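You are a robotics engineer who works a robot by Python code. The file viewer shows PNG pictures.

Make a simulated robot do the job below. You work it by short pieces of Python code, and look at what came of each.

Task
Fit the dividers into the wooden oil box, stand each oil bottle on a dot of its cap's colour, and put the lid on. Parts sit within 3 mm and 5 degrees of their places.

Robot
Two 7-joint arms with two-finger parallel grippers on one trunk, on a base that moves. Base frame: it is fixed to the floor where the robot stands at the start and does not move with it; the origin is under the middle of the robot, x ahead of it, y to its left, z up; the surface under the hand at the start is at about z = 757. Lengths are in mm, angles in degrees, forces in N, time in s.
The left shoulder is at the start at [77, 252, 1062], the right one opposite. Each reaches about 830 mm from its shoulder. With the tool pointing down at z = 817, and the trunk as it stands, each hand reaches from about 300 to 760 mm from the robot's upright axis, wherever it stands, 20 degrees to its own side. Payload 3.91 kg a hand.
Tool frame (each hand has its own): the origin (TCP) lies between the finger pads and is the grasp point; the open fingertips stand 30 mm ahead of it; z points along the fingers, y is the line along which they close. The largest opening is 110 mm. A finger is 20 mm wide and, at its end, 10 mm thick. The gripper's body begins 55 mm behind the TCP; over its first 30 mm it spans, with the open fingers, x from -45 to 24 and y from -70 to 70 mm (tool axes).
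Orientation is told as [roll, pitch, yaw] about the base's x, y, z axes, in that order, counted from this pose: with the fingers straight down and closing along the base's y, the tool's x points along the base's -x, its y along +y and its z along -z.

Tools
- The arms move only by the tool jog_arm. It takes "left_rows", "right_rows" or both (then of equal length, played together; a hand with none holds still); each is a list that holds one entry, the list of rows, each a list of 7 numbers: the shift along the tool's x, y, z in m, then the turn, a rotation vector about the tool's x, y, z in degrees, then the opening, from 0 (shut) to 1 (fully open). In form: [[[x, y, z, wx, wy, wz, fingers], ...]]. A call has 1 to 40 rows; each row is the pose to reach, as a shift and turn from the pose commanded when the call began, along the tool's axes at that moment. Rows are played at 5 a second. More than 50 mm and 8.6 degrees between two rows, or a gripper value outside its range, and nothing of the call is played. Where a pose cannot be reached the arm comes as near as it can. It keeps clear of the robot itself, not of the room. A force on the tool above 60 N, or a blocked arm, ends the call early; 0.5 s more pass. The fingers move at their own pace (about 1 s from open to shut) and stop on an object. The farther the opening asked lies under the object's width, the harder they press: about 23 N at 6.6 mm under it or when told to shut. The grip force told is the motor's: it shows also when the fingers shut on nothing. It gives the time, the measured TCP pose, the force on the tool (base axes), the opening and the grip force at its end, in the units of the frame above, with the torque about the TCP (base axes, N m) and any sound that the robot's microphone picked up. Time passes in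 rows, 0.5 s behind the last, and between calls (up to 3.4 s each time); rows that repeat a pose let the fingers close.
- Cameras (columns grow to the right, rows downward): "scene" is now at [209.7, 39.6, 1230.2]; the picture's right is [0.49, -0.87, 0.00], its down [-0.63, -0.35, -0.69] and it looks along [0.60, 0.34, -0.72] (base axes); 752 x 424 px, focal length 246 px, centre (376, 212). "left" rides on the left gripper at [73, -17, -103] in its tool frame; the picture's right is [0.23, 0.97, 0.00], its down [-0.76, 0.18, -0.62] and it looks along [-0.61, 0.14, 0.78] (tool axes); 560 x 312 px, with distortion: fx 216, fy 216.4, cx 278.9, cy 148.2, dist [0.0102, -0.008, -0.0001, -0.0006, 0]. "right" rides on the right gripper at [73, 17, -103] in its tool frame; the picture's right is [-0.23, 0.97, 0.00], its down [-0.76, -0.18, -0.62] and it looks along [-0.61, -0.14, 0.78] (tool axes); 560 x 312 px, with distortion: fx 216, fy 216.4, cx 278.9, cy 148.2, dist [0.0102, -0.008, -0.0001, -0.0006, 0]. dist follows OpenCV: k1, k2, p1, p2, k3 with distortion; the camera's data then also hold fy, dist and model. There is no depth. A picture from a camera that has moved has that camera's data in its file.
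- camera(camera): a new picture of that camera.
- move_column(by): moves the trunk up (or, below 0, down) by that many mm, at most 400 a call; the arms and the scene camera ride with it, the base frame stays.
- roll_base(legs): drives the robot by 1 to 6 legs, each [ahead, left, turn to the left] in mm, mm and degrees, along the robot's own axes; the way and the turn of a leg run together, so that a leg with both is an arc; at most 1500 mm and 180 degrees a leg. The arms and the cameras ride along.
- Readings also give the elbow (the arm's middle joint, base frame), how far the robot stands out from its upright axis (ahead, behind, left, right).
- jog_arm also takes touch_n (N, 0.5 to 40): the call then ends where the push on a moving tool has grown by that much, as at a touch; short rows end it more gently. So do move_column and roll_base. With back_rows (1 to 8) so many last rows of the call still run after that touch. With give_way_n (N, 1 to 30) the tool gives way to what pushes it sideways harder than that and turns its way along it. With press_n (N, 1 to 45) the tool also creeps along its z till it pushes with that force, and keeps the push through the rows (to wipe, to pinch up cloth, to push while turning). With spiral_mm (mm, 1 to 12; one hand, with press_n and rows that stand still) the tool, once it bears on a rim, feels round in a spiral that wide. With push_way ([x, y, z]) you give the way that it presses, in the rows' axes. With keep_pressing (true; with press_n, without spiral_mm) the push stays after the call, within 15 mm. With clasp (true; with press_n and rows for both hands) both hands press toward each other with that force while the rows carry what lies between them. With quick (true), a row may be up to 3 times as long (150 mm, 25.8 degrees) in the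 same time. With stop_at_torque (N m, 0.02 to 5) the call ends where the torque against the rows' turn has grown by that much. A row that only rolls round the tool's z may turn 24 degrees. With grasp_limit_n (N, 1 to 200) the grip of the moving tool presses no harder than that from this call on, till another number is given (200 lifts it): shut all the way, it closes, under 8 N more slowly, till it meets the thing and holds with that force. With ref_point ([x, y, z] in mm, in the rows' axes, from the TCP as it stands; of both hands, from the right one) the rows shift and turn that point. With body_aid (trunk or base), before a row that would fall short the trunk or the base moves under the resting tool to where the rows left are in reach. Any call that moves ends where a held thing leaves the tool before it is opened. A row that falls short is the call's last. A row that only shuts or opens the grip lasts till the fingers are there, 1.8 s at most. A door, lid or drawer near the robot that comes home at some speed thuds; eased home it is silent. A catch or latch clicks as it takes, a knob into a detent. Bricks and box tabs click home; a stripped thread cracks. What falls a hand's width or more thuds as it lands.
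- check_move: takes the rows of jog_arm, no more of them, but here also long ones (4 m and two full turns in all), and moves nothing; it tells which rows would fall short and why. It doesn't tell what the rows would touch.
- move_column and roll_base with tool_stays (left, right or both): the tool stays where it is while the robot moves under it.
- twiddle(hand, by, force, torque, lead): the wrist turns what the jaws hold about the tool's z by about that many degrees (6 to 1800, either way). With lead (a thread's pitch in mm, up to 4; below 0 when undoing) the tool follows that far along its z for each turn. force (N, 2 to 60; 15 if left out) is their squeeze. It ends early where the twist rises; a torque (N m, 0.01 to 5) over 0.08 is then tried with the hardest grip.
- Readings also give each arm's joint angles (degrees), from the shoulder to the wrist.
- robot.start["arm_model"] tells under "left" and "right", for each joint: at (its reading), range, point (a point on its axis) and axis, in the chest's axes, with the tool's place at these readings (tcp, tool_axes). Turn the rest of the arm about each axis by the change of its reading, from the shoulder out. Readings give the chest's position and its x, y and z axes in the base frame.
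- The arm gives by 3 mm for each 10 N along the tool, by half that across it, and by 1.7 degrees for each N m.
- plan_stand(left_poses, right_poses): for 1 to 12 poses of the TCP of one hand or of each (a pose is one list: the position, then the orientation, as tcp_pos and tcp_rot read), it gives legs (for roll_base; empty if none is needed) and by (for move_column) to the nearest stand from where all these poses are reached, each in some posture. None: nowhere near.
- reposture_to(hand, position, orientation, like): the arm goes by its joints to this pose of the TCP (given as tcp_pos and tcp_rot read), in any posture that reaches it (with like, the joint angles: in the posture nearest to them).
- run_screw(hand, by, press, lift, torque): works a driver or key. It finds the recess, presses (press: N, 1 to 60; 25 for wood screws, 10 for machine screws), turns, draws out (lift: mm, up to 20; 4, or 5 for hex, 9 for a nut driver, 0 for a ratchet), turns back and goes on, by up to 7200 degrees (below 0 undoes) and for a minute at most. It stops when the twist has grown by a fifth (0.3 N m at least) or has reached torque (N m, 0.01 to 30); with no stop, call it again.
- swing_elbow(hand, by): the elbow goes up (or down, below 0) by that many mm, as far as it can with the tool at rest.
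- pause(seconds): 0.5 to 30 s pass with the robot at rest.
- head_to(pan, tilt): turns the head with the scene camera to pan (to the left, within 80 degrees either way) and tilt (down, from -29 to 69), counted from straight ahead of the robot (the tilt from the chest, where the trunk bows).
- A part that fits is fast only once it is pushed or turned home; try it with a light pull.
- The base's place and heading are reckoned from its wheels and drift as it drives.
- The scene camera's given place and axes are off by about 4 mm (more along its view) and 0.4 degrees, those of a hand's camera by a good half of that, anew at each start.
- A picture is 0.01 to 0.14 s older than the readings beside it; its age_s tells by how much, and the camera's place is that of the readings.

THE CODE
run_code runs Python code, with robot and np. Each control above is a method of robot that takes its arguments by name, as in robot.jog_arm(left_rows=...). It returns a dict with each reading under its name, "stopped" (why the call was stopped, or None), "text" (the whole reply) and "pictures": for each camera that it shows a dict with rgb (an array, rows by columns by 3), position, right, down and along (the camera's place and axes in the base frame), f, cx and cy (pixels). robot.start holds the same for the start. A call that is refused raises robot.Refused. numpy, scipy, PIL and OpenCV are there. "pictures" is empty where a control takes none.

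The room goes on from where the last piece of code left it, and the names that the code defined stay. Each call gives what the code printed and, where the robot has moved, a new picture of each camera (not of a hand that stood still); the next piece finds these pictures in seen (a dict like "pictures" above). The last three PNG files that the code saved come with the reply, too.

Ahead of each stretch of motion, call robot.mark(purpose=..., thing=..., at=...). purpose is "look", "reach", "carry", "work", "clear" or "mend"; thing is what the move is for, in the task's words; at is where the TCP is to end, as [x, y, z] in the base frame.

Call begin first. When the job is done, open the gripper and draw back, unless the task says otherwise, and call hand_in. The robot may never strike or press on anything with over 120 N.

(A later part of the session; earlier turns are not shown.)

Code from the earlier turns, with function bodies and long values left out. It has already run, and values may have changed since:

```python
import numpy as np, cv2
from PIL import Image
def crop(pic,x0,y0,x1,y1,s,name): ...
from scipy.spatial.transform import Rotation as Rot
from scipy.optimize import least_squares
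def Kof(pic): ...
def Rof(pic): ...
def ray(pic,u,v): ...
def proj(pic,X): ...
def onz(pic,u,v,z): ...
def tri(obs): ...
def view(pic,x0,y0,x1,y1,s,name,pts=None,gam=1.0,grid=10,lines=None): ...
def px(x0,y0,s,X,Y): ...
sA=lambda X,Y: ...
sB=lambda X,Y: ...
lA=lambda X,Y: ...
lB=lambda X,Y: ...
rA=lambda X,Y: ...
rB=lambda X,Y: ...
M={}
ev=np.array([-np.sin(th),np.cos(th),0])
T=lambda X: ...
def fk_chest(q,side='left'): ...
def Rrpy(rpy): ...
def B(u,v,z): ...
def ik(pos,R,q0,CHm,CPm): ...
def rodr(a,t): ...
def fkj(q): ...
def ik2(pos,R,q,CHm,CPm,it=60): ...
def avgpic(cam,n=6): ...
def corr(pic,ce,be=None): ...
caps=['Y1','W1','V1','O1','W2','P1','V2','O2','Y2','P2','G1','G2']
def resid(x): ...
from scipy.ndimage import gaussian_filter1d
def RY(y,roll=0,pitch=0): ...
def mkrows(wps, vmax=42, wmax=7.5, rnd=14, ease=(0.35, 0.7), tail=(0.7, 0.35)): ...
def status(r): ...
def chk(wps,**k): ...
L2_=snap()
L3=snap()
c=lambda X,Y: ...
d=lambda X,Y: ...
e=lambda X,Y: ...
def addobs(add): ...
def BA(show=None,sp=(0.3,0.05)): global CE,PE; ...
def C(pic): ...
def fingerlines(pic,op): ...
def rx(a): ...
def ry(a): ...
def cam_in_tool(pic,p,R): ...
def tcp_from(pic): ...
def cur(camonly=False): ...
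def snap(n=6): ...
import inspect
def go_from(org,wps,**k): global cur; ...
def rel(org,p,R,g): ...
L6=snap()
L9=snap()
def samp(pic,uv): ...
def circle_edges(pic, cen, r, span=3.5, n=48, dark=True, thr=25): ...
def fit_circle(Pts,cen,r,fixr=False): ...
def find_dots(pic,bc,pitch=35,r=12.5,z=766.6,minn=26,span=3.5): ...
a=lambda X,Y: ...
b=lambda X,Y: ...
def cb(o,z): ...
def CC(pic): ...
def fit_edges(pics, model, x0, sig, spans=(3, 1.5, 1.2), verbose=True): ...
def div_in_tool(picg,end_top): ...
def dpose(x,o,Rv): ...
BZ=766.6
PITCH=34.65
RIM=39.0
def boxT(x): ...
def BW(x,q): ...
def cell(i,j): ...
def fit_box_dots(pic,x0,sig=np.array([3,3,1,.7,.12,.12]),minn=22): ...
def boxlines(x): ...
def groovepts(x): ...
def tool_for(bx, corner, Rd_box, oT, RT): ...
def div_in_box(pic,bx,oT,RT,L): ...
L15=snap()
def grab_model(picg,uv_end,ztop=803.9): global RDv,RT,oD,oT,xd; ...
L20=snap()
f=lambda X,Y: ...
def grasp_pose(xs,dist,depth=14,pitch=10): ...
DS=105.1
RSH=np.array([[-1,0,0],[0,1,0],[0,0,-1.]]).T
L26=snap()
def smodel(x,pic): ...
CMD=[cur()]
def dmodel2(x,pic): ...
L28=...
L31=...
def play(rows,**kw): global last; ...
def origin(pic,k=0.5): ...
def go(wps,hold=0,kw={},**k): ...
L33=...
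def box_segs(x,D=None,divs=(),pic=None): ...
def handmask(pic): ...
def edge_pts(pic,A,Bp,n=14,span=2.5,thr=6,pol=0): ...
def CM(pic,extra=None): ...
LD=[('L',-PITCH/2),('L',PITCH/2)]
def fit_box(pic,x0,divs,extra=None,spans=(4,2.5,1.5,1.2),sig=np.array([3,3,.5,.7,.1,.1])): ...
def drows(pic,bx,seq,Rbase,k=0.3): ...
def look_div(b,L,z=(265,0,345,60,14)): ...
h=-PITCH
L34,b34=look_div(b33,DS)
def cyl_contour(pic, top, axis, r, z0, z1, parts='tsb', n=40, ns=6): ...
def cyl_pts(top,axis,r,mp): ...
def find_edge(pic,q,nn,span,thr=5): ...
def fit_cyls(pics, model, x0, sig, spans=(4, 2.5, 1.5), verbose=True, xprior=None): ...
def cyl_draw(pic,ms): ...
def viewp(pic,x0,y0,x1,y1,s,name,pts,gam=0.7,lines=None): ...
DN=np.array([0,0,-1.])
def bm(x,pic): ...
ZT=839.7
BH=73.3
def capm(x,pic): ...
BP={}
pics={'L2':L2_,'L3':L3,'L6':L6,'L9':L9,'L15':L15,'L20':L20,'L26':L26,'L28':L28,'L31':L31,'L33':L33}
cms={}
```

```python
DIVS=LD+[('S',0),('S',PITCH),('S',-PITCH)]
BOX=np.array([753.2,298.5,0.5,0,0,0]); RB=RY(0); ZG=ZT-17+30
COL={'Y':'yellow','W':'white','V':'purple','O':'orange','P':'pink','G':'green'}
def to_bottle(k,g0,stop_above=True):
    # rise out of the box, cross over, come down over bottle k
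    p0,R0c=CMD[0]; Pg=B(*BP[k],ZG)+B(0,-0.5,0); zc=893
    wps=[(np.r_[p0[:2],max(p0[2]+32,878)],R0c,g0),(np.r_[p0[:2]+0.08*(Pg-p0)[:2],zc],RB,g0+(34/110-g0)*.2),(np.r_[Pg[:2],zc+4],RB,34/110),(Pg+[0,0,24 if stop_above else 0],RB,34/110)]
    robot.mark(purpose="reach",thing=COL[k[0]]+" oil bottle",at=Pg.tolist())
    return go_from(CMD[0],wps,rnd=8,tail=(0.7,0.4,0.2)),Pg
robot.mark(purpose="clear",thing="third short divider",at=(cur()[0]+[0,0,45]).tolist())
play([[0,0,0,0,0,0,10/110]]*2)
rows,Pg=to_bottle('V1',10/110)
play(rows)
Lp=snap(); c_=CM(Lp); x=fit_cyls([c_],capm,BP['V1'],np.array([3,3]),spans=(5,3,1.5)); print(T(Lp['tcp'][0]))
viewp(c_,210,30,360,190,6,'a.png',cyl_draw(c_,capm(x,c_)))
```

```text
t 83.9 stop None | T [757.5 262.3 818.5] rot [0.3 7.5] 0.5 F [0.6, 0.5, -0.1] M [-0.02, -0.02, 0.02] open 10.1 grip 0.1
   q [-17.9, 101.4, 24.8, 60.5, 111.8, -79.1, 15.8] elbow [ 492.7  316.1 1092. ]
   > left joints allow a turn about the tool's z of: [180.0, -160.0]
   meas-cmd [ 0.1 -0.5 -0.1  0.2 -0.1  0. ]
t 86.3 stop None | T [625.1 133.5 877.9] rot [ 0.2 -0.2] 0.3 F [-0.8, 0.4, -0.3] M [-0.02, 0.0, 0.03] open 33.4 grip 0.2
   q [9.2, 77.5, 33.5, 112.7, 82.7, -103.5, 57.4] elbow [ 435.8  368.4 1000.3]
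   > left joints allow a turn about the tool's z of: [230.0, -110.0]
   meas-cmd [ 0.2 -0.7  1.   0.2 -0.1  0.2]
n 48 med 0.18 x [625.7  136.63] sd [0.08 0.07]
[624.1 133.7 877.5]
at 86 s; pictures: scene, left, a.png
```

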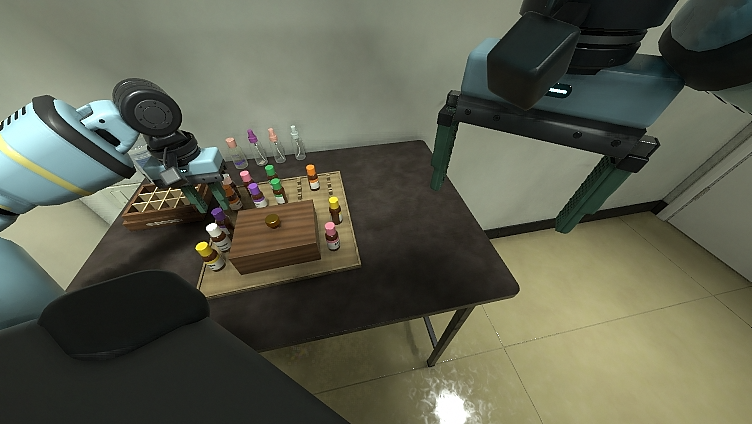

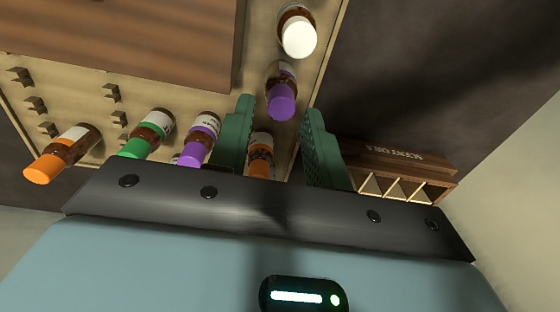

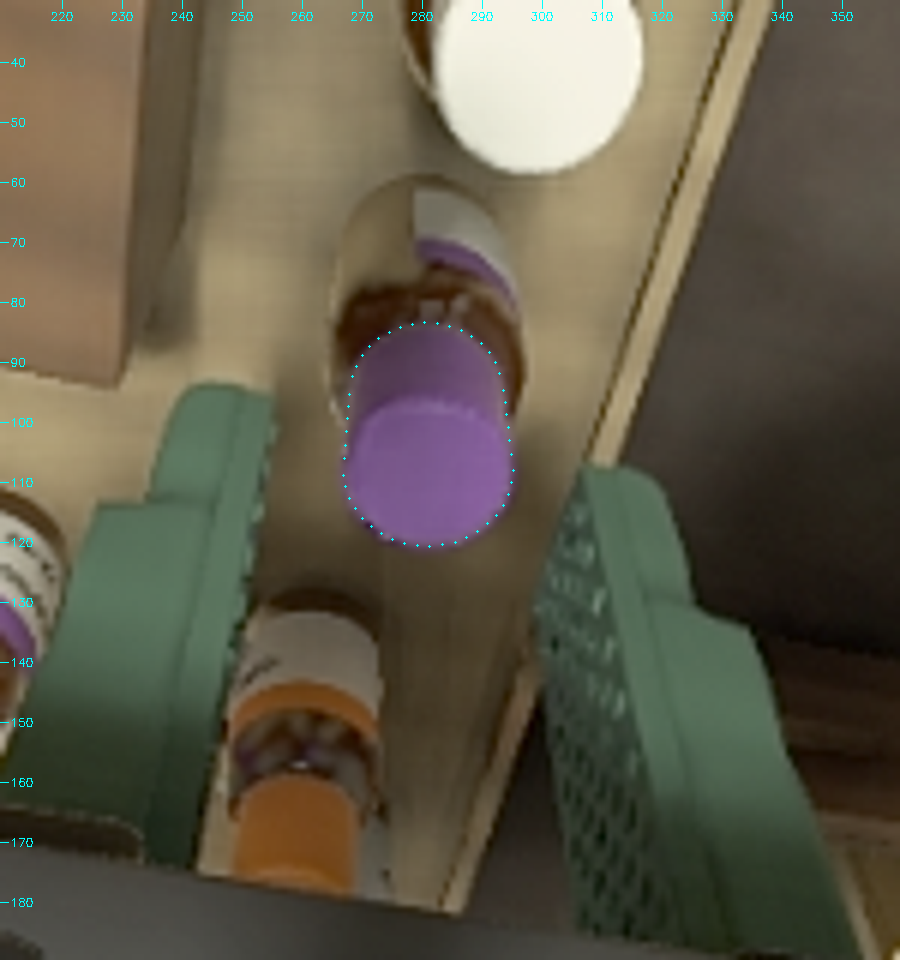

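```python
def grip_at(pic,x):
    Pg=B(x[0]-1.2,x[1]-0.55,ZG); rows=go_from(origin(pic,0.4),[(Pg,RB,34/110)],vmax=12); rows+=[rows[-1][:6]+[0]]*1
    return play(rows)
grip_at(Lp,x)
def hand_model(x,pic):
    p,R=pic['tcp']; top=p+R@np.array([x[0],x[1],x[4]]); axis=R@(Rot.from_rotvec(np.radians([x[2],x[3],0])).as_matrix()@[0,0,1.])
    return [(top,axis,10.35,0.4,21.5,'tsb'),(top,axis,13.75,38,72.3,'sb')]
def fit_hand(pic,x0,sig):
    c_=CM(pic); return fit_cyls([c_],hand_model,x0,np.array(sig),spans=(4,2.5,1.5)),c_
Lg=snap(); zt=cur()[0][2]-ZT
xh,c_=fit_hand(Lg,[-1.2,.55,0,0,zt],[3,.5,1,1,.5])
viewp(c_,230,40,340,170,8,'a.png',cyl_draw(c_,hand_model(xh,c_)))
```

```text
t 87.9 stop None | T [624.8 136.4 851.6] rot [-0.1  0. ] -0.1 F [0.3, -0.2, 0.3] M [-0.02, -0.01, -0.01] open 19.6 grip 22.9
   q [8.1, 75.9, 31.5, 112.1, 80.5, -100.8, 55.8] elbow [430.2 370.8 990.7]
   > left joints allow a turn about the tool's z of: [220.0, -120.0]
   meas-cmd [-0.   0.1 -0.7  0.   0.1 -0.2]
n 33 med 0.12 x [-0.13  0.72  0.89  0.03 11.86] sd [0.29 0.23 0.25 0.21 0.45]
at 88 s; pictures: scene, left, a.png
```

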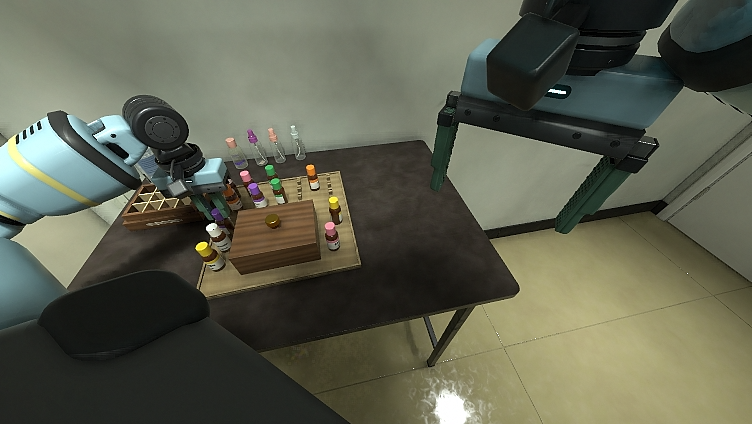

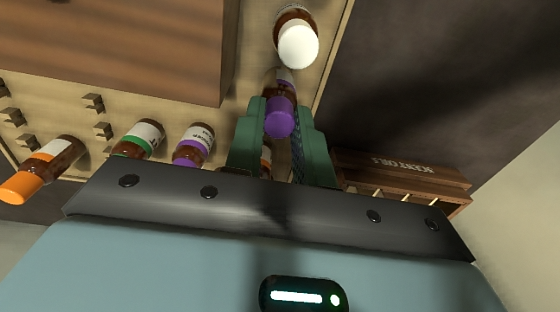

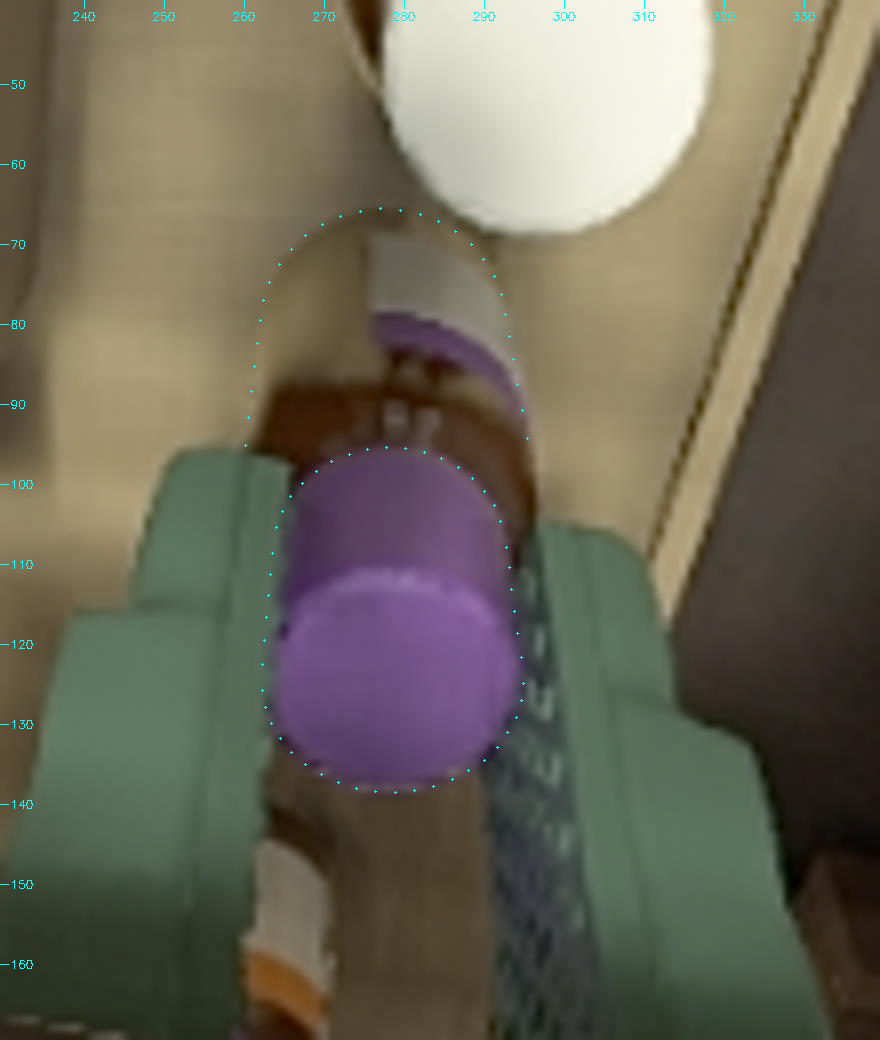

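```python
def bottle_frame(x):
    Rv=Rot.from_rotvec(np.radians([x[2],x[3],0])).as_matrix(); return np.array([x[0],x[1],x[4]])+Rv[:,2]*BH,Rv
def tool_for_bottle(bx,q,x):
    bt,Rv=bottle_frame(x); R=RB@Rv.T; return BW(bx,q)-R@bt,R
def bottle_in_box(pic,bx,x,ij):
    p,R=pic['tcp']; bt,Rv=bottle_frame(x); o,Rb_=boxT(bx); q=Rb_.T@(p+R@bt-o)-cell(*ij); tl=np.degrees((Rb_.T@R@Rv[:,2])[:2])
    print('bottle bottom vs cell',np.round(q,2),'lean',np.round(tl,1)); return q
PLACED=[]
def bottle_hull(top,axis):
    an=np.linspace(0,2*np.pi,12,endpoint=False); ring=np.c_[np.cos(an),np.sin(an),0*an]
    return np.vstack([top+12.5*ring-axis,top+axis*28+16*ring,top+axis*BH+15.5*ring])
def box_look(bx,x=None):
    pic=snap(); ex=[]
    for ij in PLACED:
        hl=bottle_hull(BW(bx,cell(*ij)+[0,0,BH]),DN); hl[24:,2]+=RIM; ex.append(hl)
    if x is not None:
        t_,a_=hand_model(x,pic)[0][:2]; hl=bottle_hull(t_,a_); hl[:,2]=np.maximum(hl[:,2],BZ+RIM); ex.append(hl)
    return pic,fit_box(pic,bx,DIVS,ex)
def carry(k,ij):
    global xh,Lh,bh
    pt_,Rt_=tool_for_bottle(BOX,cell(*ij)+[0,0,RIM+7],xh); p0,R0c=CMD[0]; zc=943
    wps=[(np.r_[p0[:2],zc],R0c,0),(np.r_[pt_[:2],zc],Rt_,0),(pt_,Rt_,0)]
    rows=go_from(CMD[0],wps,rnd=9,tail=(0.7,0.4,0.2))
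    t=robot.check_move(left_rows=[rows+[rel(CMD[0],pt_-[0,0,47],Rt_,0)]])['text']
    if 'every row' not in t: print(t); return False
    robot.mark(purpose="carry",thing=COL[k[0]]+" oil bottle",at=(pt_-[0,0,46]).tolist())
    play(rows)
    Lh,bh=box_look(BOX,xh)
    xh,c_=fit_hand(Lh,xh,[1,.4,.7,.7,.3]); bottle_in_box(Lh,bh,xh,ij)
    viewp(c_,130,0,450,190,4,'a.png',cyl_draw(c_,hand_model(xh,c_)),lines=[s_[:2] for s_ in box_segs(bh,None,DIVS)])
    return True
carry('V1',(2,0))
```

```text
t 90.9 stop None | T [785.5 347.7 897.6] rot [0.8 0.2] -0.1 F [0.2, -0.5, 0.5] M [0.0, 0.0, 0.0] open 19.5 grip 23.4
   q [-4.3, 97.8, 28.2, 47.7, 99.6, -88.1, 2.9] elbow [ 476.6  332.4 1094.5]
   > left joints allow a turn about the tool's z of: [170.0, -170.0]
   meas-cmd [-1.9 -1.8  0.4 -0.1  0.2 -0.1]
n 145 med 0.17 x [752.5  299.97   0.59   3.16   0.22   1.27] sd [0.2  0.09 0.07 0.24 0.17 0.3 ]
n 34 med 0.15 x [ 0.02  0.76  0.65  0.08 12.05] sd [0.29 0.26 0.25 0.2  0.45]
bottle bottom vs cell [-2.93 -2.22 44.2 ] lean [1.  0.1]
at 91 s; pictures: scene, left, a.png
```

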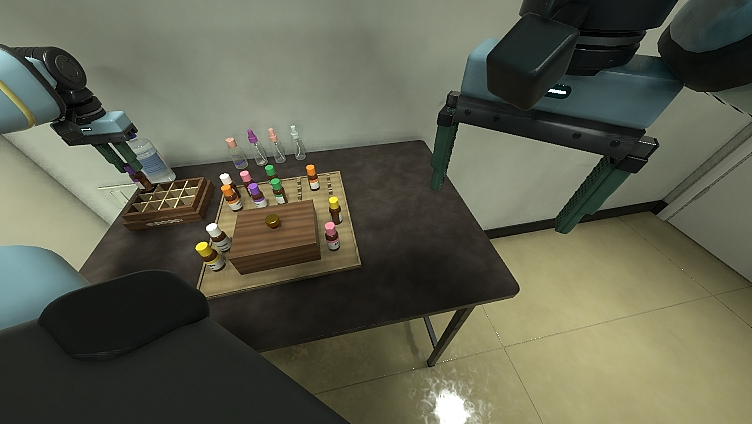

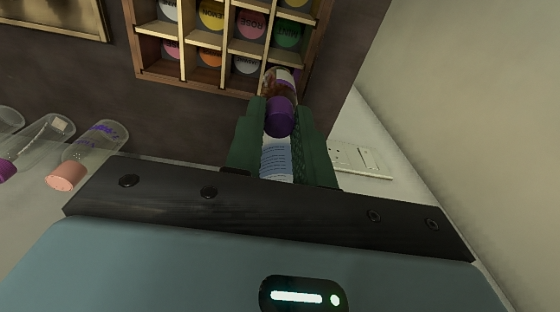

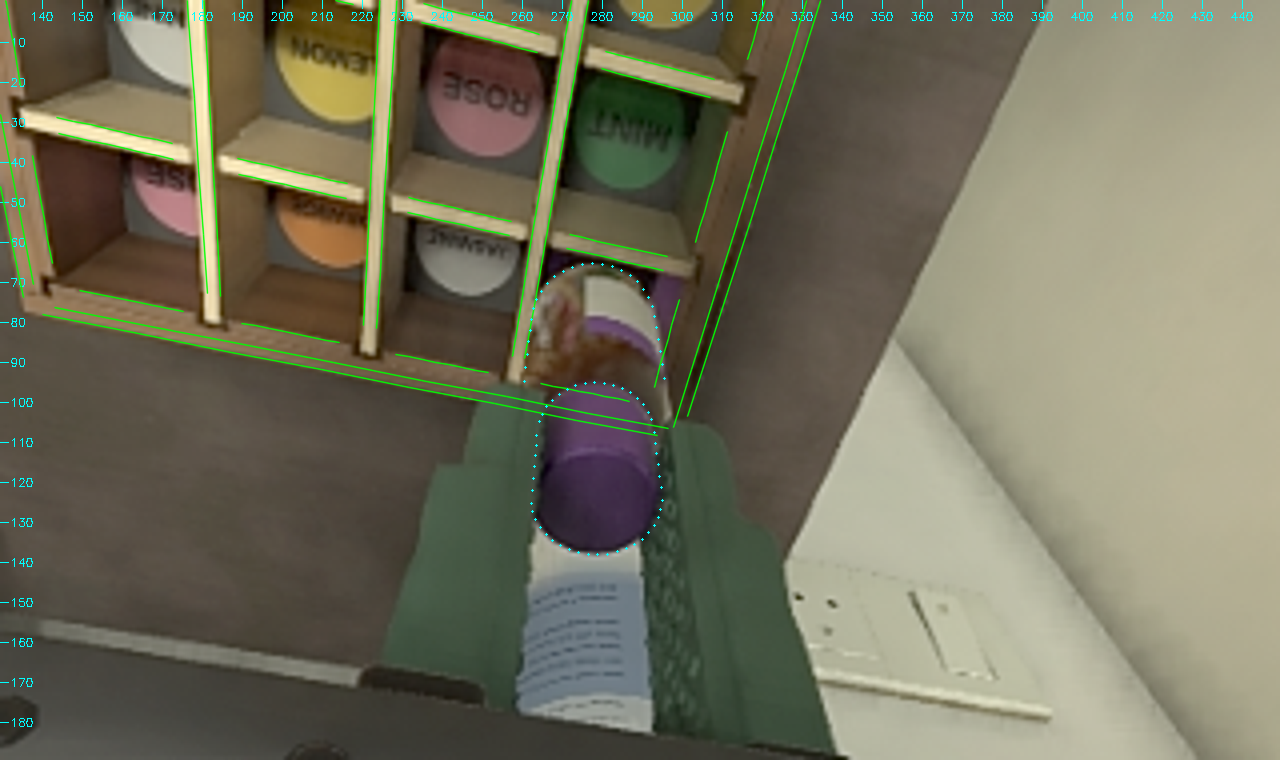

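```python
def rob(r): r=np.asarray(r); return np.sign(r)*np.sqrt(np.log1p(r*r))
def fit_edges(pics,model,x0,sig,spans=(3,1.5,1.2),verbose=True,wt=0.5):
    x=np.array(x0,float)
    for sp in spans:
        obs=[(pic,i,edge_pts(pic,s_[0],s_[1],s_[2],sp)) for pic in pics for i,s_ in enumerate(model(x,pic))]
        obs=[(pic,i,np.array([e[0] for e in E]),np.array([e[1] for e in E]),E[0][2]) for pic,i,E in obs if E]
        sc=max(0.3,sp/4)
        def f(x_):
            out=[]; cache={}
            for pic,i,ts,E,nn in obs:
                if id(pic) not in cache: cache[id(pic)]=model(x_,pic)
                A,Bp,_=cache[id(pic)][i]; out.append((proj(pic,A+np.outer(ts,Bp-A))-E)@nn/sc)
            return np.r_[wt*rob(np.concatenate(out)),(x_-x0)/sig]
        s=least_squares(f,x); x=s.x
    rr=np.sqrt(np.expm1((s.fun[:-len(x)]/wt)**2))*sc; fit_edges.q=(len(rr),np.median(rr))
    if verbose: print('n',len(rr),'med',np.round(np.median(rr),2),'x',np.round(x,2),'sd',np.round(np.sqrt(np.diag(np.linalg.inv(s.jac.T@s.jac))),2))
    return x
def fit_box(pic,x0,divs,extra=None,spans=(4,2.5,1.5,1.2),sig=np.array([3,3,.3,.6,.06,.06])):
    x0=np.array(x0,float); x0[3:]=0
    return fit_edges([CM(pic,extra)],lambda x,p:box_segs(x,None,divs),x0,sig,spans=spans)
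Lh,bh=box_look(BOX,xh); bottle_in_box(Lh,bh,xh,(2,0))
bd=fit_box_dots(Lh,bh,minn=20)
if bd is not None: bottle_in_box(Lh,bd,xh,(2,0))
viewp(CC(Lh),130,0,350,130,6,'a.png',cyl_draw(c_,hand_model(xh,Lh))*0+BW(bh,[0,0,0]),lines=[s_[:2] for s_ in box_segs(bh,None,DIVS)])
```

```text
n 137 med 0.2 x [753.51 299.78   0.49   1.7    0.    -0.  ] sd [0.12 0.1  0.11 0.24 0.06 0.06]
bottle bottom vs cell [-3.05 -2.13 45.13] lean [-0.3  0.3]
dots 2 rms 0.1 [753.25 299.86   0.57   1.74  -0.    -0.  ]
bottle bottom vs cell [-2.73 -2.26 45.09] lean [-0.3  0.3]
at 91 s; pictures: a.png
```

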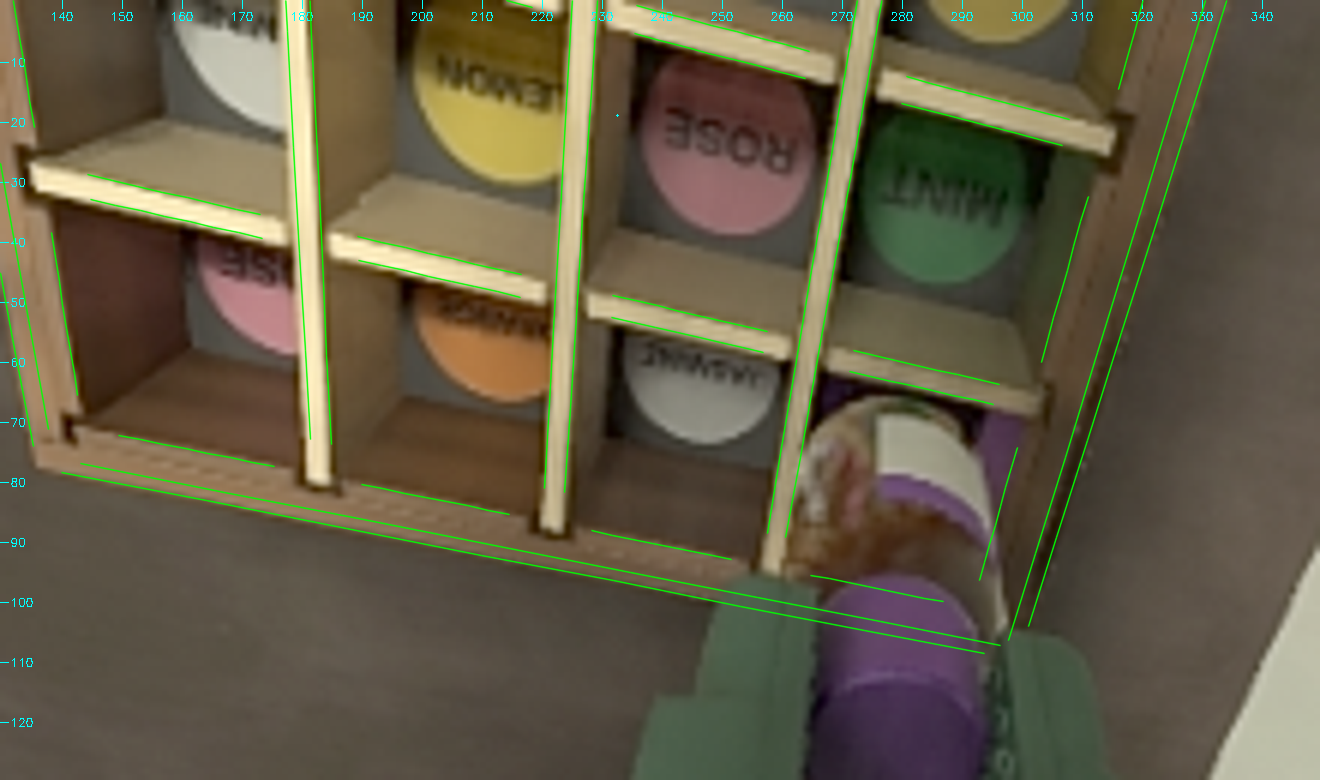

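```python
def lower(ij,k=0.3):
    global Ld,bd,BOX
    org=origin(Lh,k); rows=[rel(org,*tool_for_bottle(bh,cell(*ij)+[0,0,z_],xh),0) for z_ in (44,41,37,32,27,22,17,12,7,3,0.5,-1.5)]
    r=play(rows,touch_n=5)
    Ld,bd=box_look(bh,xh); q=bottle_in_box(Ld,bd,xh,ij)
    BOX[:3]=0.75*BOX[:3]+0.25*bh[:3]
    return q
q=lower((2,0))
view(CC(Ld),130,0,450,190,4,'a.png',gam=0.7)
```

```text
t 93.6 stop None | T [788.7 352.6 852.3] rot [ 0.8 -0.3] -0.1 F [-0.2, 0.2, 3.8] M [-0.06, 0.04, 0.02] open 19.5 grip 22.8
   q [-14.5, 98.7, 27.2, 45.6, 107.7, -79.9, 0.8] elbow [ 484.1  323.9 1085. ]
   > left joints allow a turn about the tool's z of: [170.0, -170.0]
   meas-cmd [-0.9  0.6  0.7  0.2  0.  -0.2]
n 144 med 0.26 x [752.77 298.93   0.35  -1.08   0.03   0.03] sd [0.1  0.09 0.09 0.16 0.06 0.06]
bottle bottom vs cell [1.13 2.   0.75] lean [0.2 0.1]
at 94 s; pictures: scene, left, a.png
```

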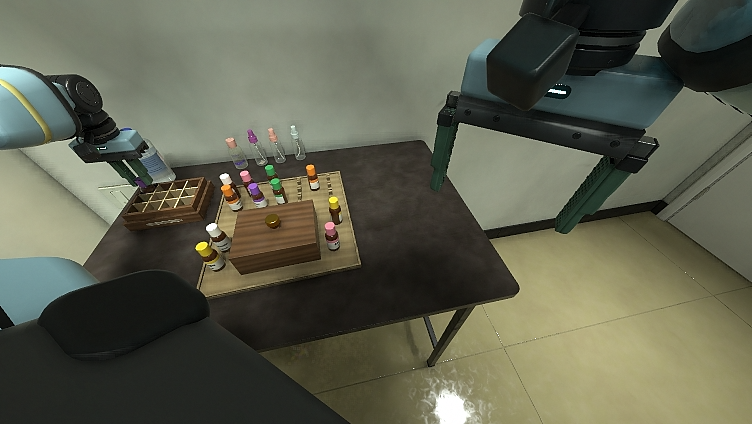

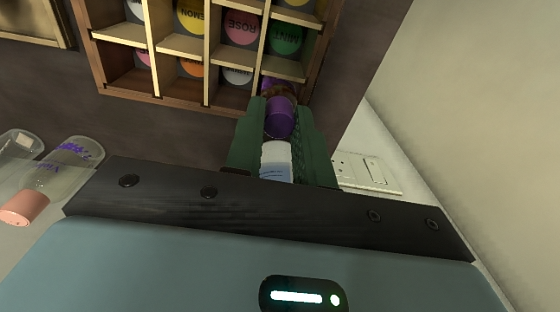

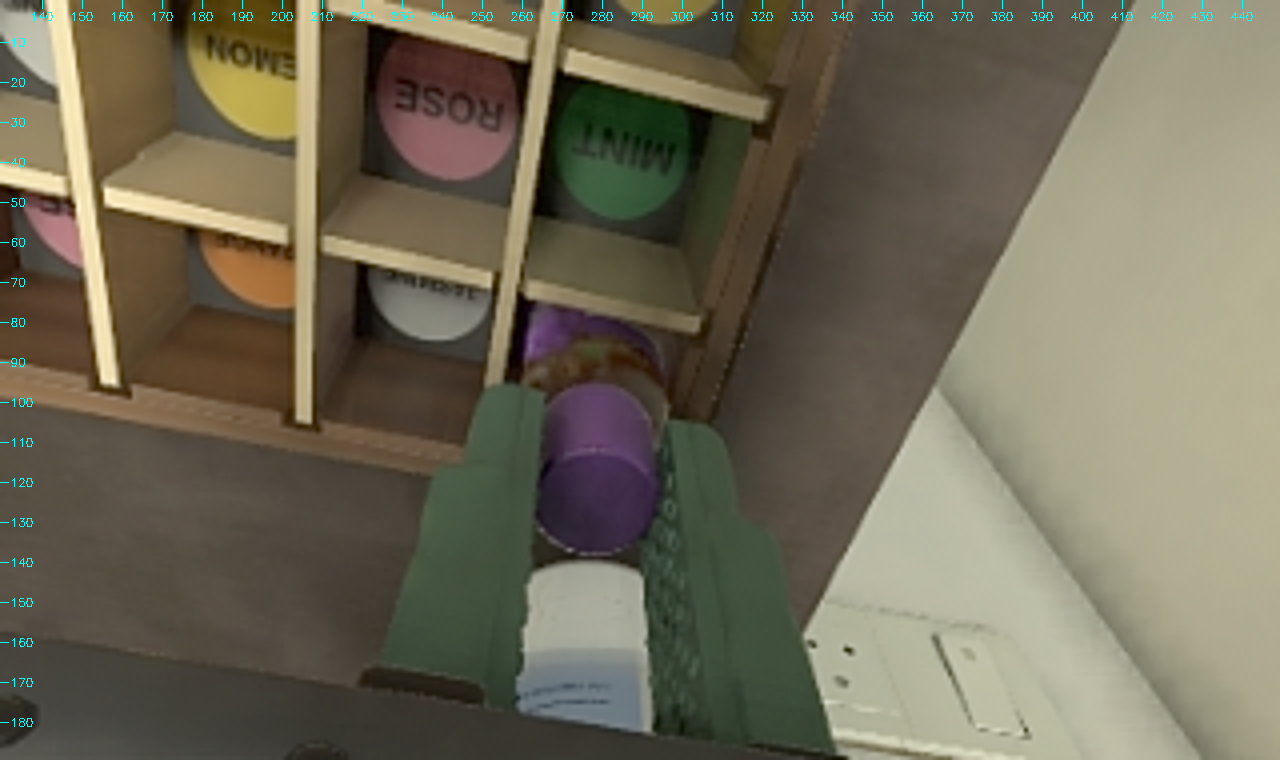

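```python
GO=25/110
def release(k,ij,q):
    p0,R0c=CMD[0]; robot.mark(purpose="clear",thing=COL[k[0]]+" oil bottle",at=(p0+[0,0,30]).tolist())
    d_=np.zeros(3); rows=[]
    if np.hypot(*q[:2])>1.9:
        d_=-0.75*(boxT(BOX)[1]@np.r_[q[:2],0]); rows=[rel(CMD[0],p0+[0,0,1.3],R0c,0),rel(CMD[0],p0+d_+[0,0,1.3],R0c,0)]; d_[2]=0.8
    rows+=[rel(CMD[0],p0+d_,R0c,GO)]*2
    play(rows); PLACED.append(ij)
def pick(k,g0=GO):
    global xh,Lp,Lg
    rows,Pg=to_bottle(k,g0); t=robot.check_move(left_rows=[rows+[rel(CMD[0],Pg,RB,.3)]])['text']
    if 'every row' not in t: print(t); return False
    r=play(rows)
    Lp=snap(); c_=CM(Lp); x=fit_cyls([c_],capm,BP[k]+[1,1.5],np.array([3,3]),spans=(5,3,1.5))
    viewp(c_,210,30,360,190,4,'b.png',cyl_draw(c_,capm(x,c_)))
    if fit_cyls.q[0]<25 or fit_cyls.q[1]>0.4 or np.linalg.norm(x-BP[k])>6: print('cap fit doubtful'); return False
    r=grip_at(Lp,x)
    if not 18<r['left_opening']<22: print('grip doubtful'); return False
    Lg=snap(); xh,c_=fit_hand(Lg,[-1,.7,.5,0,cur()[0][2]-ZT],[3,.5,1,1,.5]); return True
release('V1',(2,0),q)
pick('W2') and carry('W2',(2,1))
```

```text
t 94.7 stop None | T [789.4 350.4 851.5] rot [ 0.6 -0.2] -0.1 F [-0.5, 0.1, -0.4] M [-0.02, 0.01, -0.01] open 24.7 grip 0.1
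   q [-14.4, 98.6, 27.2, 46.0, 107.7, -79.9, 0.9] elbow [ 482.6  328.8 1088.5]
   > left joints allow a turn about the tool's z of: [170.0, -170.0]
   meas-cmd [ 0.4  1.  -0.6 -0.1 -0.1 -0.2]
t 97.1 stop None | T [753.4 143.5 878.9] rot [0.2 0.1] 0.0 F [-0.7, 0.3, -0.4] M [-0.01, -0.01, 0.04] open 33.6 grip 0.1
   q [-12.2, 104.4, 32.7, 78.2, 102.7, -80.1, 37.6] elbow [ 492.   304.8 1115.4]
   > left joints allow a turn about the tool's z of: [210.0, -160.0]
   meas-cmd [ 0.3 -0.1  2.3  0.2  0.1 -0. ]
n 50 med 0.08 x [755.46 146.38] sd [0.06 0.05]
t 98.9 stop None | T [754.4 144.8 850.6] rot [-0.3  0. ] 0.1 F [1.0, -0.8, -0.6] M [-0.02, -0.03, -0.03] open 19.9 grip 22.7
   q [-16.1, 104.5, 31.8, 77.7, 103.6, -75.2, 36.9] elbow [ 496.4  304.2 1111.4]
   > left joints allow a turn about the tool's z of: [210.0, -140.0]
   meas-cmd [-0.1  0.2 -1.3 -0.1 -0.   0.1]
n 34 med 0.12 x [ 0.24  0.41  0.02 -2.34  8.95] sd [0.41 0.23 0.26 0.22 0.62]
t 101.5 stop None | T [787.5 316.9 894.5] rot [-0.3  2.2] 0.0 F [0.8, 0.4, -1.3] M [0.01, -0.03, 0.01] open 19.9 grip 22.8
   q [-11.0, 100.8, 30.2, 48.6, 105.2, -87.4, 5.8] elbow [ 489.7  317.  1103.7]
   > left joints allow a turn about the tool's z of: [170.0, -170.0]
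   meas-cmd [-0.5  0.4 -0.2 -0.2 -0.2 -0.1]
n 153 med 0.15 x [754.88 298.95   0.32   0.87   0.01   0.01] sd [0.1  0.07 0.1  0.18 0.06 0.06]
n 37 med 0.17 x [ 0.88  0.19 -0.33 -2.47  7.67] sd [0.44 0.29 0.28 0.23 0.69]
bottle bottom vs cell [-1.86  0.05 46.41] lean [0.3 0.2]
at 102 s; pictures: scene, left, b.png, a.png
```

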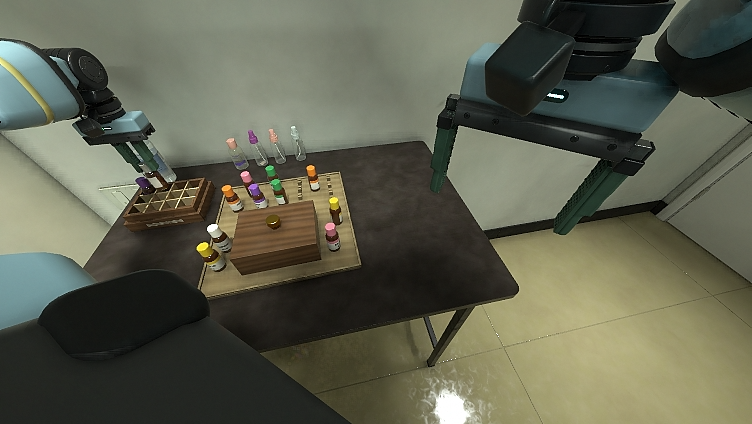

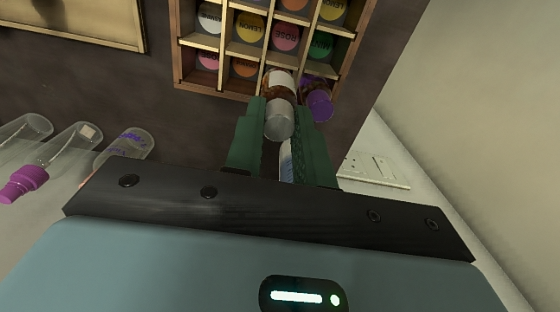

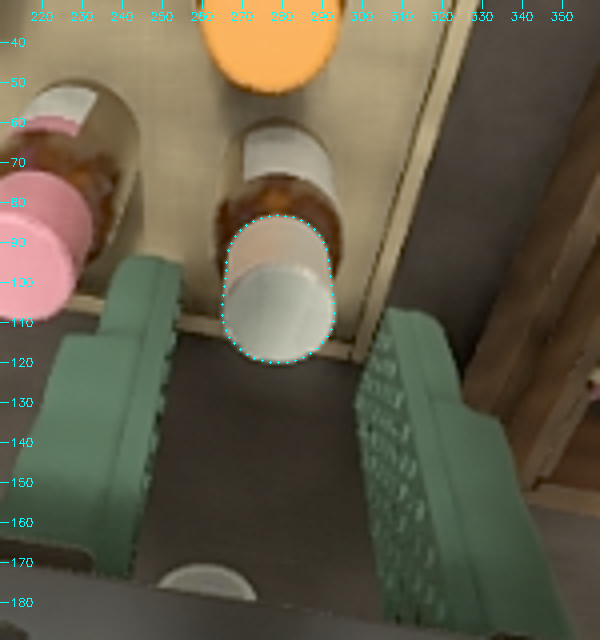

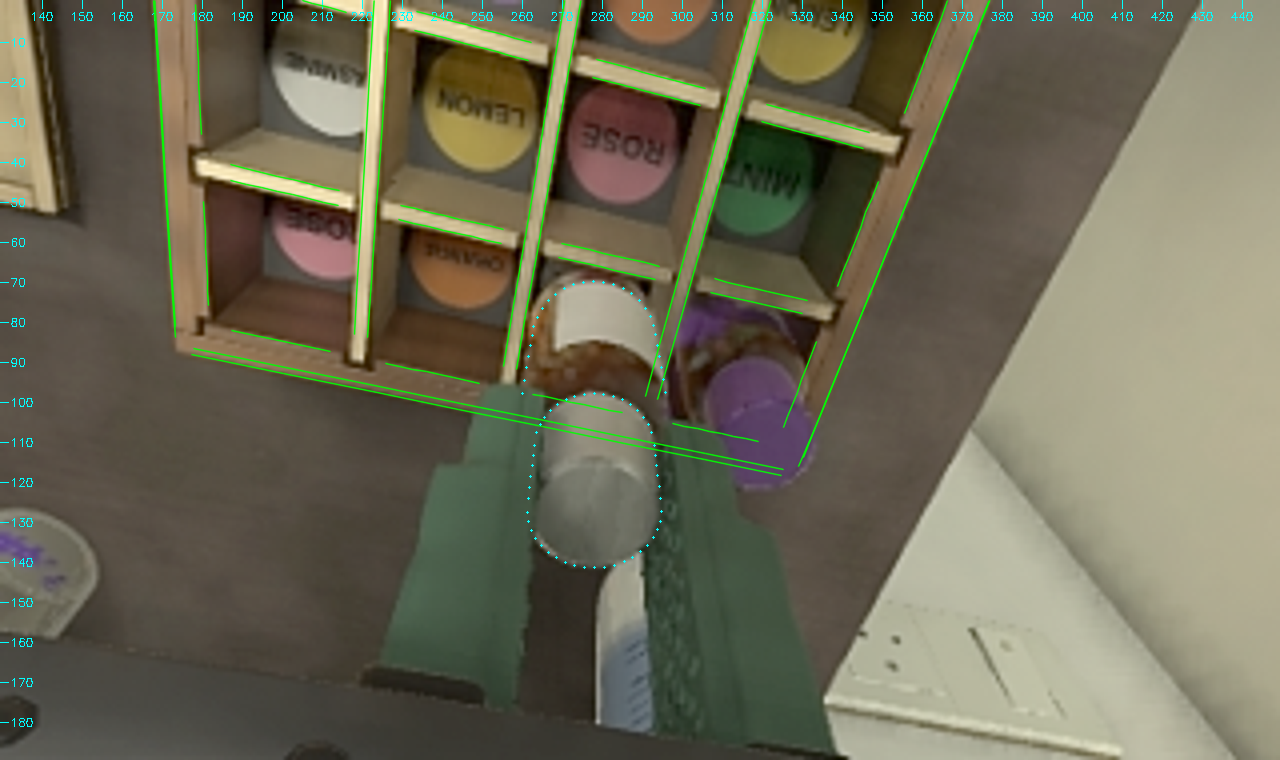

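```python
src=inspect.getsource(fit_cyls) if False else None
def fit_cyls(pics,model,x0,sig,spans=(4,2.5,1.5),verbose=True,xprior=None):
    x=np.array(x0,float); xp=x.copy() if xprior is None else np.array(xprior,float)
    for sp in spans:
        obs=[]; sc=max(0.3,sp/4)
        for pic in pics:
            for i,(top,axis,r,z0,z1,parts) in enumerate(model(x,pic)):
                mp=cyl_contour(pic,top,axis,r,z0,z1,parts)
                if len(mp)==0: continue
                uv=proj(pic,cyl_pts(top,axis,r,mp)); m2=mp+np.c_[mp[:,2]*.2,(1-mp[:,2])*.02,0*mp[:,2]]
                tg=proj(pic,cyl_pts(top,axis,r,m2))-uv; tg/=np.linalg.norm(tg,axis=1)[:,None]; nn=np.c_[-tg[:,1],tg[:,0]]
                E=[find_edge(pic,q,n_,sp) for q,n_ in zip(uv,nn)]; ok=np.array([e is not None for e in E])
                if ok.any(): obs.append((pic,i,mp[ok],np.array([e for e in E if e is not None]),nn[ok]))
        def res(x_):
            out=[np.zeros(0)]
            for pic,i,mp,E,nn in obs:
                top,axis,r,z0,z1,_=model(x_,pic)[i]; out.append(((proj(pic,cyl_pts(top,axis,r,mp))-E)*nn).sum(1))
            return np.concatenate(out)
        s=least_squares(lambda x_:np.r_[0.6*rob(res(x_)/sc),(x_-xp)/sig],x); x=s.x
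    rr=abs(res(x)); fit_cyls.q=(len(rr),np.median(rr) if len(rr) else 9)
    if verbose: print('n',len(rr),'med',np.round(fit_cyls.q[1],2),'x',np.round(x,2))
    return x
def hand_model(x,pic):
    p,R=pic['tcp']; top=p+R@np.array([x[0],x[1],x[4]]); axis=R@(Rot.from_rotvec(np.radians([x[2],x[3],0])).as_matrix()@[0,0,1.])
    return [(top,axis,10.35,0.4,21.5,'tsb'),(top,axis,13.75,40,68,'s')]
def hand_prior(pic,z):
    a_=pic['tcp'][1].T@DN; return np.array([-0.7,0.65,0.35,np.degrees(a_[0]),z-ZT])
SIGH=[3,.25,.4,.2,.4]
xp_=hand_prior(Lg,850.9); print(xp_)
xh=fit_cyls([CM(Lg),CM(Lh)],hand_model,xp_,np.array(SIGH)); bottle_in_box(Lh,bh,xh,(2,1))
t_,a_=hand_model(xh,Lh)[0][:2]
viewp(CC(Lh),230,40,340,170,8,'a.png',cyl_draw(CC(Lh),hand_model(xh,Lh)+[(t_,a_,13.75,40,72.3,'b')]))
```

```text
[-0.7         0.65        0.35        0.00971452 11.2       ]
n 43 med 0.21 x [-1.46  0.69  0.28  0.04 10.93]
bottle bottom vs cell [-2.86 -0.23 43.11] lean [-2.2 -0.4]
at 102 s; pictures: a.png
```

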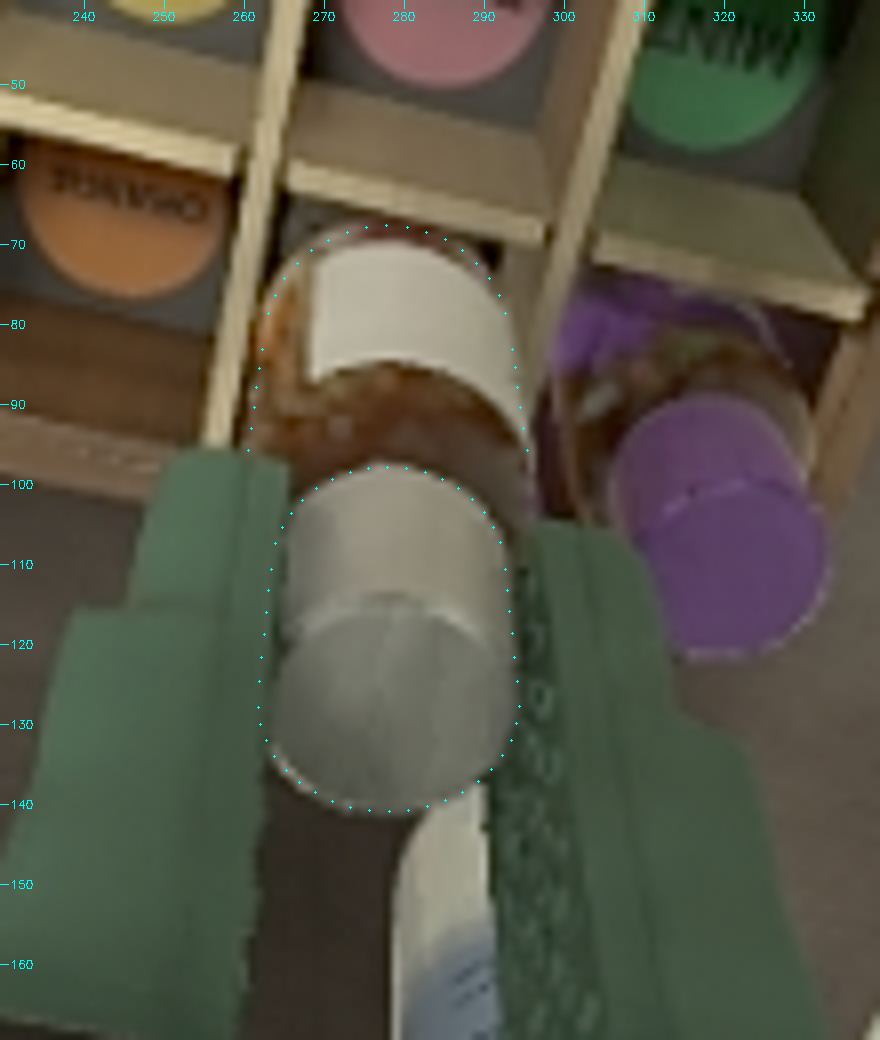

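```python
def lower(ij):
    global Ld,bd,BOX
    zs=(43.5,41,37,32,27,22,17,12,7,3,0.5,-1.5); ks=np.linspace(0.35,0.7,len(zs))
    rows=[rel(origin(Lh,k_),*tool_for_bottle(bh,cell(*ij)+[0,0,z_],xh),0) for z_,k_ in zip(zs,ks)]
    r=play(rows,touch_n=5)
    Ld,bd=box_look(bh,xh); q=bottle_in_box(Ld,bd,xh,ij)
    BOX[:3]=0.75*BOX[:3]+0.25*bh[:3]
    return q
def pick(k,g0=GO):
    global xh,Lp,Lg,xp_
    rows,Pg=to_bottle(k,g0); t=robot.check_move(left_rows=[rows+[rel(CMD[0],Pg,RB,.3)]])['text']
    if 'every row' not in t: print(t); return False
    r=play(rows)
    Lp=snap(); c_=CM(Lp); x=fit_cyls([c_],capm,BP[k]+[1,1.5],np.array([3,3]),spans=(5,3,1.5))
    viewp(c_,210,30,360,190,4,'b.png',cyl_draw(c_,capm(x,c_)))
    if fit_cyls.q[0]<25 or fit_cyls.q[1]>0.4 or np.linalg.norm(x-BP[k])>6: print('cap fit doubtful'); return False
    r=grip_at(Lp,x)
    if not 18<r['left_opening']<22: print('grip doubtful'); return False
    Lg=snap(); xp_=hand_prior(Lg,0.75*cur()[0][2]+0.25*CMD[0][0][2]); xh=fit_cyls([CM(Lg)],hand_model,xp_,np.array(SIGH)); return True
def carry(k,ij):
    global xh,Lh,bh,qh
    pt_,Rt_=tool_for_bottle(BOX,cell(*ij)+[0,0,RIM+7],xh); p0,R0c=CMD[0]; zc=943
    wps=[(np.r_[p0[:2],zc],R0c,0),(np.r_[pt_[:2],zc],Rt_,0),(pt_,Rt_,0)]
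    rows=go_from(CMD[0],wps,rnd=9,tail=(0.7,0.4,0.2))
    t=robot.check_move(left_rows=[rows+[rel(CMD[0],pt_-[0,0,47],Rt_,0)]])['text']
    if 'every row' not in t: print(t); return False
    robot.mark(purpose="carry",thing=COL[k[0]]+" oil bottle",at=(pt_-[0,0,46]).tolist())
    play(rows)
    Lh,bh=box_look(BOX,xh); okb=fit_edges.q[0]>50 and fit_edges.q[1]<0.35
    c_=CM(Lh); xh=fit_cyls([CM(Lg),c_],hand_model,xh,np.array(SIGH),xprior=xp_); qh=bottle_in_box(Lh,bh,xh,ij)
    t_,a_=hand_model(xh,Lh)[0][:2]
    viewp(c_,150,0,430,170,4,'a.png',cyl_draw(c_,hand_model(xh,c_)+[(t_,a_,13.75,40,72.3,'b')]),lines=[s_[:2] for s_ in box_segs(bh,None,DIVS)])
    return okb and fit_cyls.q[1]<0.35 and np.hypot(*qh[:2])<5
q=lower((2,1))
```

```text
t 104.4 stop None | T [787.9 317.3 849.9] rot [0.5 0.1] -0.1 F [0.7, 0.2, 0.2] M [-0.02, -0.03, -0.02] open 19.9 grip 22.9
   q [-14.7, 98.7, 28.6, 52.0, 106.0, -79.5, 7.2] elbow [ 486.1  324.9 1086.4]
   > left joints allow a turn about the tool's z of: [180.0, -160.0]
   meas-cmd [ 0.3  0.7 -0.8  0.1  0.1 -0.2]
n 136 med 0.2 x [754.42 297.99   0.41  -0.87   0.02   0.01] sd [0.09 0.06 0.09 0.14 0.06 0.06]
bottle bottom vs cell [ 0.23  1.36 -1.29] lean [-0.1  0. ]
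at 104 s; pictures: scene, left
```

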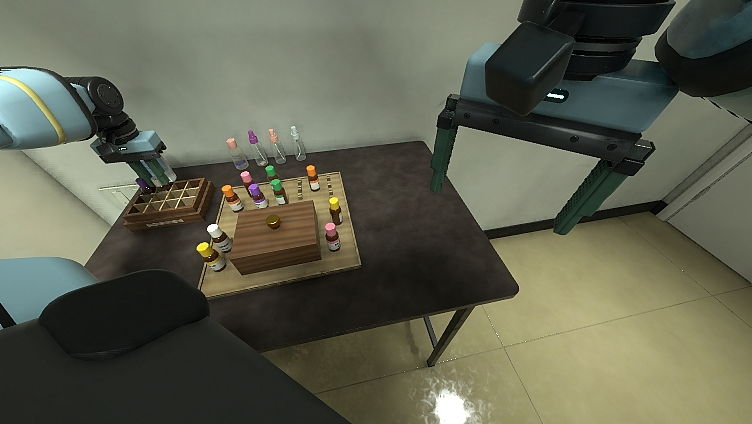

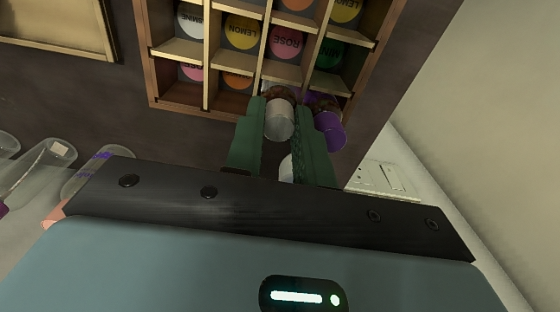

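```python
def lower(ij):
    global Ld,bd,BOX
    zs=(43.5,41,37,32,27,22,17,12,7,3,0,-2.3); ks=np.linspace(0.35,0.7,len(zs))
    rows=[rel(origin(Lh,k_),*tool_for_bottle(bh,cell(*ij)+[0,-0.3*(44-z_)/44,z_],xh),0) for z_,k_ in zip(zs,ks)]
    r=play(rows,touch_n=5)
    Ld,bd=box_look(bh,xh); q=bottle_in_box(Ld,bd,xh,ij)
    BOX[:3]=0.75*BOX[:3]+0.25*bh[:3]
    return q
def cycle(k,ij):
    global q,prev
    release(*prev,q); prev=(k,ij); q=None
    if pick(k) and carry(k,ij): q=lower(ij)
prev=('W2',(2,1))
cycle('O1',(2,2))
```

```text
t 105.1 stop None | T [787.8 317.4 849.9] rot [0.2 0.1] 0.0 F [-0.1, 0.4, -0.4] M [0.02, 0.02, -0.03] open 24.6 grip 0.1
   q [-14.6, 98.7, 28.6, 52.1, 106.0, -79.5, 7.3] elbow [ 483.   326.6 1086.9]
   > left joints allow a turn about the tool's z of: [180.0, -160.0]
   meas-cmd [ 0.2  0.6 -0.7 -0.   0.  -0.1]
t 107.3 stop None | T [705.  132.5 875.2] rot [0.2 0. ] -0.1 F [-1.0, -0.6, 0.0] M [0.01, 0.0, 0.04] open 33.7 grip 0.0
   q [1.3, 96.8, 26.6, 92.7, 95.5, -84.9, 47.1] elbow [ 471.4  334.2 1089. ]
   > left joints allow a turn about the tool's z of: [210.0, -120.0]
   meas-cmd [-0.   1.1 -1.   0.1 -0.  -0.1]
n 47 med 0.13 x [707.68 133.43]
t 109.0 stop None | T [708.3 134.6 851.9] rot [ 0.1 -0.1] -0.1 F [0.8, -0.8, -0.7] M [-0.03, 0.01, 0.01] open 19.8 grip 22.8
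   q [-1.8, 97.6, 25.1, 91.9, 96.0, -80.4, 46.5] elbow [ 477.8  334.  1088.5]
   > left joints allow a turn about the tool's z of: [210.0, -120.0]
   meas-cmd [ 1.2  1.8 -0.7  0.1 -0.1 -0.3]
n 24 med 0.15 x [ 0.01  0.62  0.51 -0.01 12.5 ]
t 111.5 stop None | T [788.2 282.2 898.2] rot [0.6 0. ] -0.1 F [0.0, 0.1, 0.4] M [0.01, 0.0, 0.0] open 19.8 grip 21.8
   q [-3.5, 100.8, 25.9, 57.0, 102.5, -86.1, 13.5] elbow [ 484.4  322.8 1102.3]
   > left joints allow a turn about the tool's z of: [180.0, -160.0]
   meas-cmd [-0.2  0.7  0.4  0.1  0.1 -0.1]
n 143 med 0.14 x [754.06 298.76   0.59   1.03   0.01   0.  ] sd [0.1  0.08 0.1  0.21 0.06 0.06]
n 50 med 0.32 x [ 0.06  0.63  0.6   0.03 12.3 ]
bottle bottom vs cell [-0.77  0.3  46.15] lean [-0.1 -0.1]
t 114.2 stop None | T [787.9 280.4 852.7] rot [0.7 0. ] -0.1 F [-1.7, -0.2, 3.7] M [0.01, 0.08, -0.01] open 19.8 grip 23.5
   q [-11.3, 100.9, 25.2, 57.2, 106.6, -78.6, 13.1] elbow [ 487.4  318.9 1094.8]
   > left joints allow a turn about the tool's z of: [180.0, -160.0]
   meas-cmd [-0.7 -0.4  2.1  0.   0.1 -0.2]
n 145 med 0.15 x [754.34 298.95   0.65   0.28   0.01   0.  ] sd [0.08 0.06 0.08 0.13 0.06 0.06]
bottle bottom vs cell [-0.63 -0.66 -0.5 ] lean [ 0. -0.]
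at 114 s; pictures: scene, left, b.png, a.png
```

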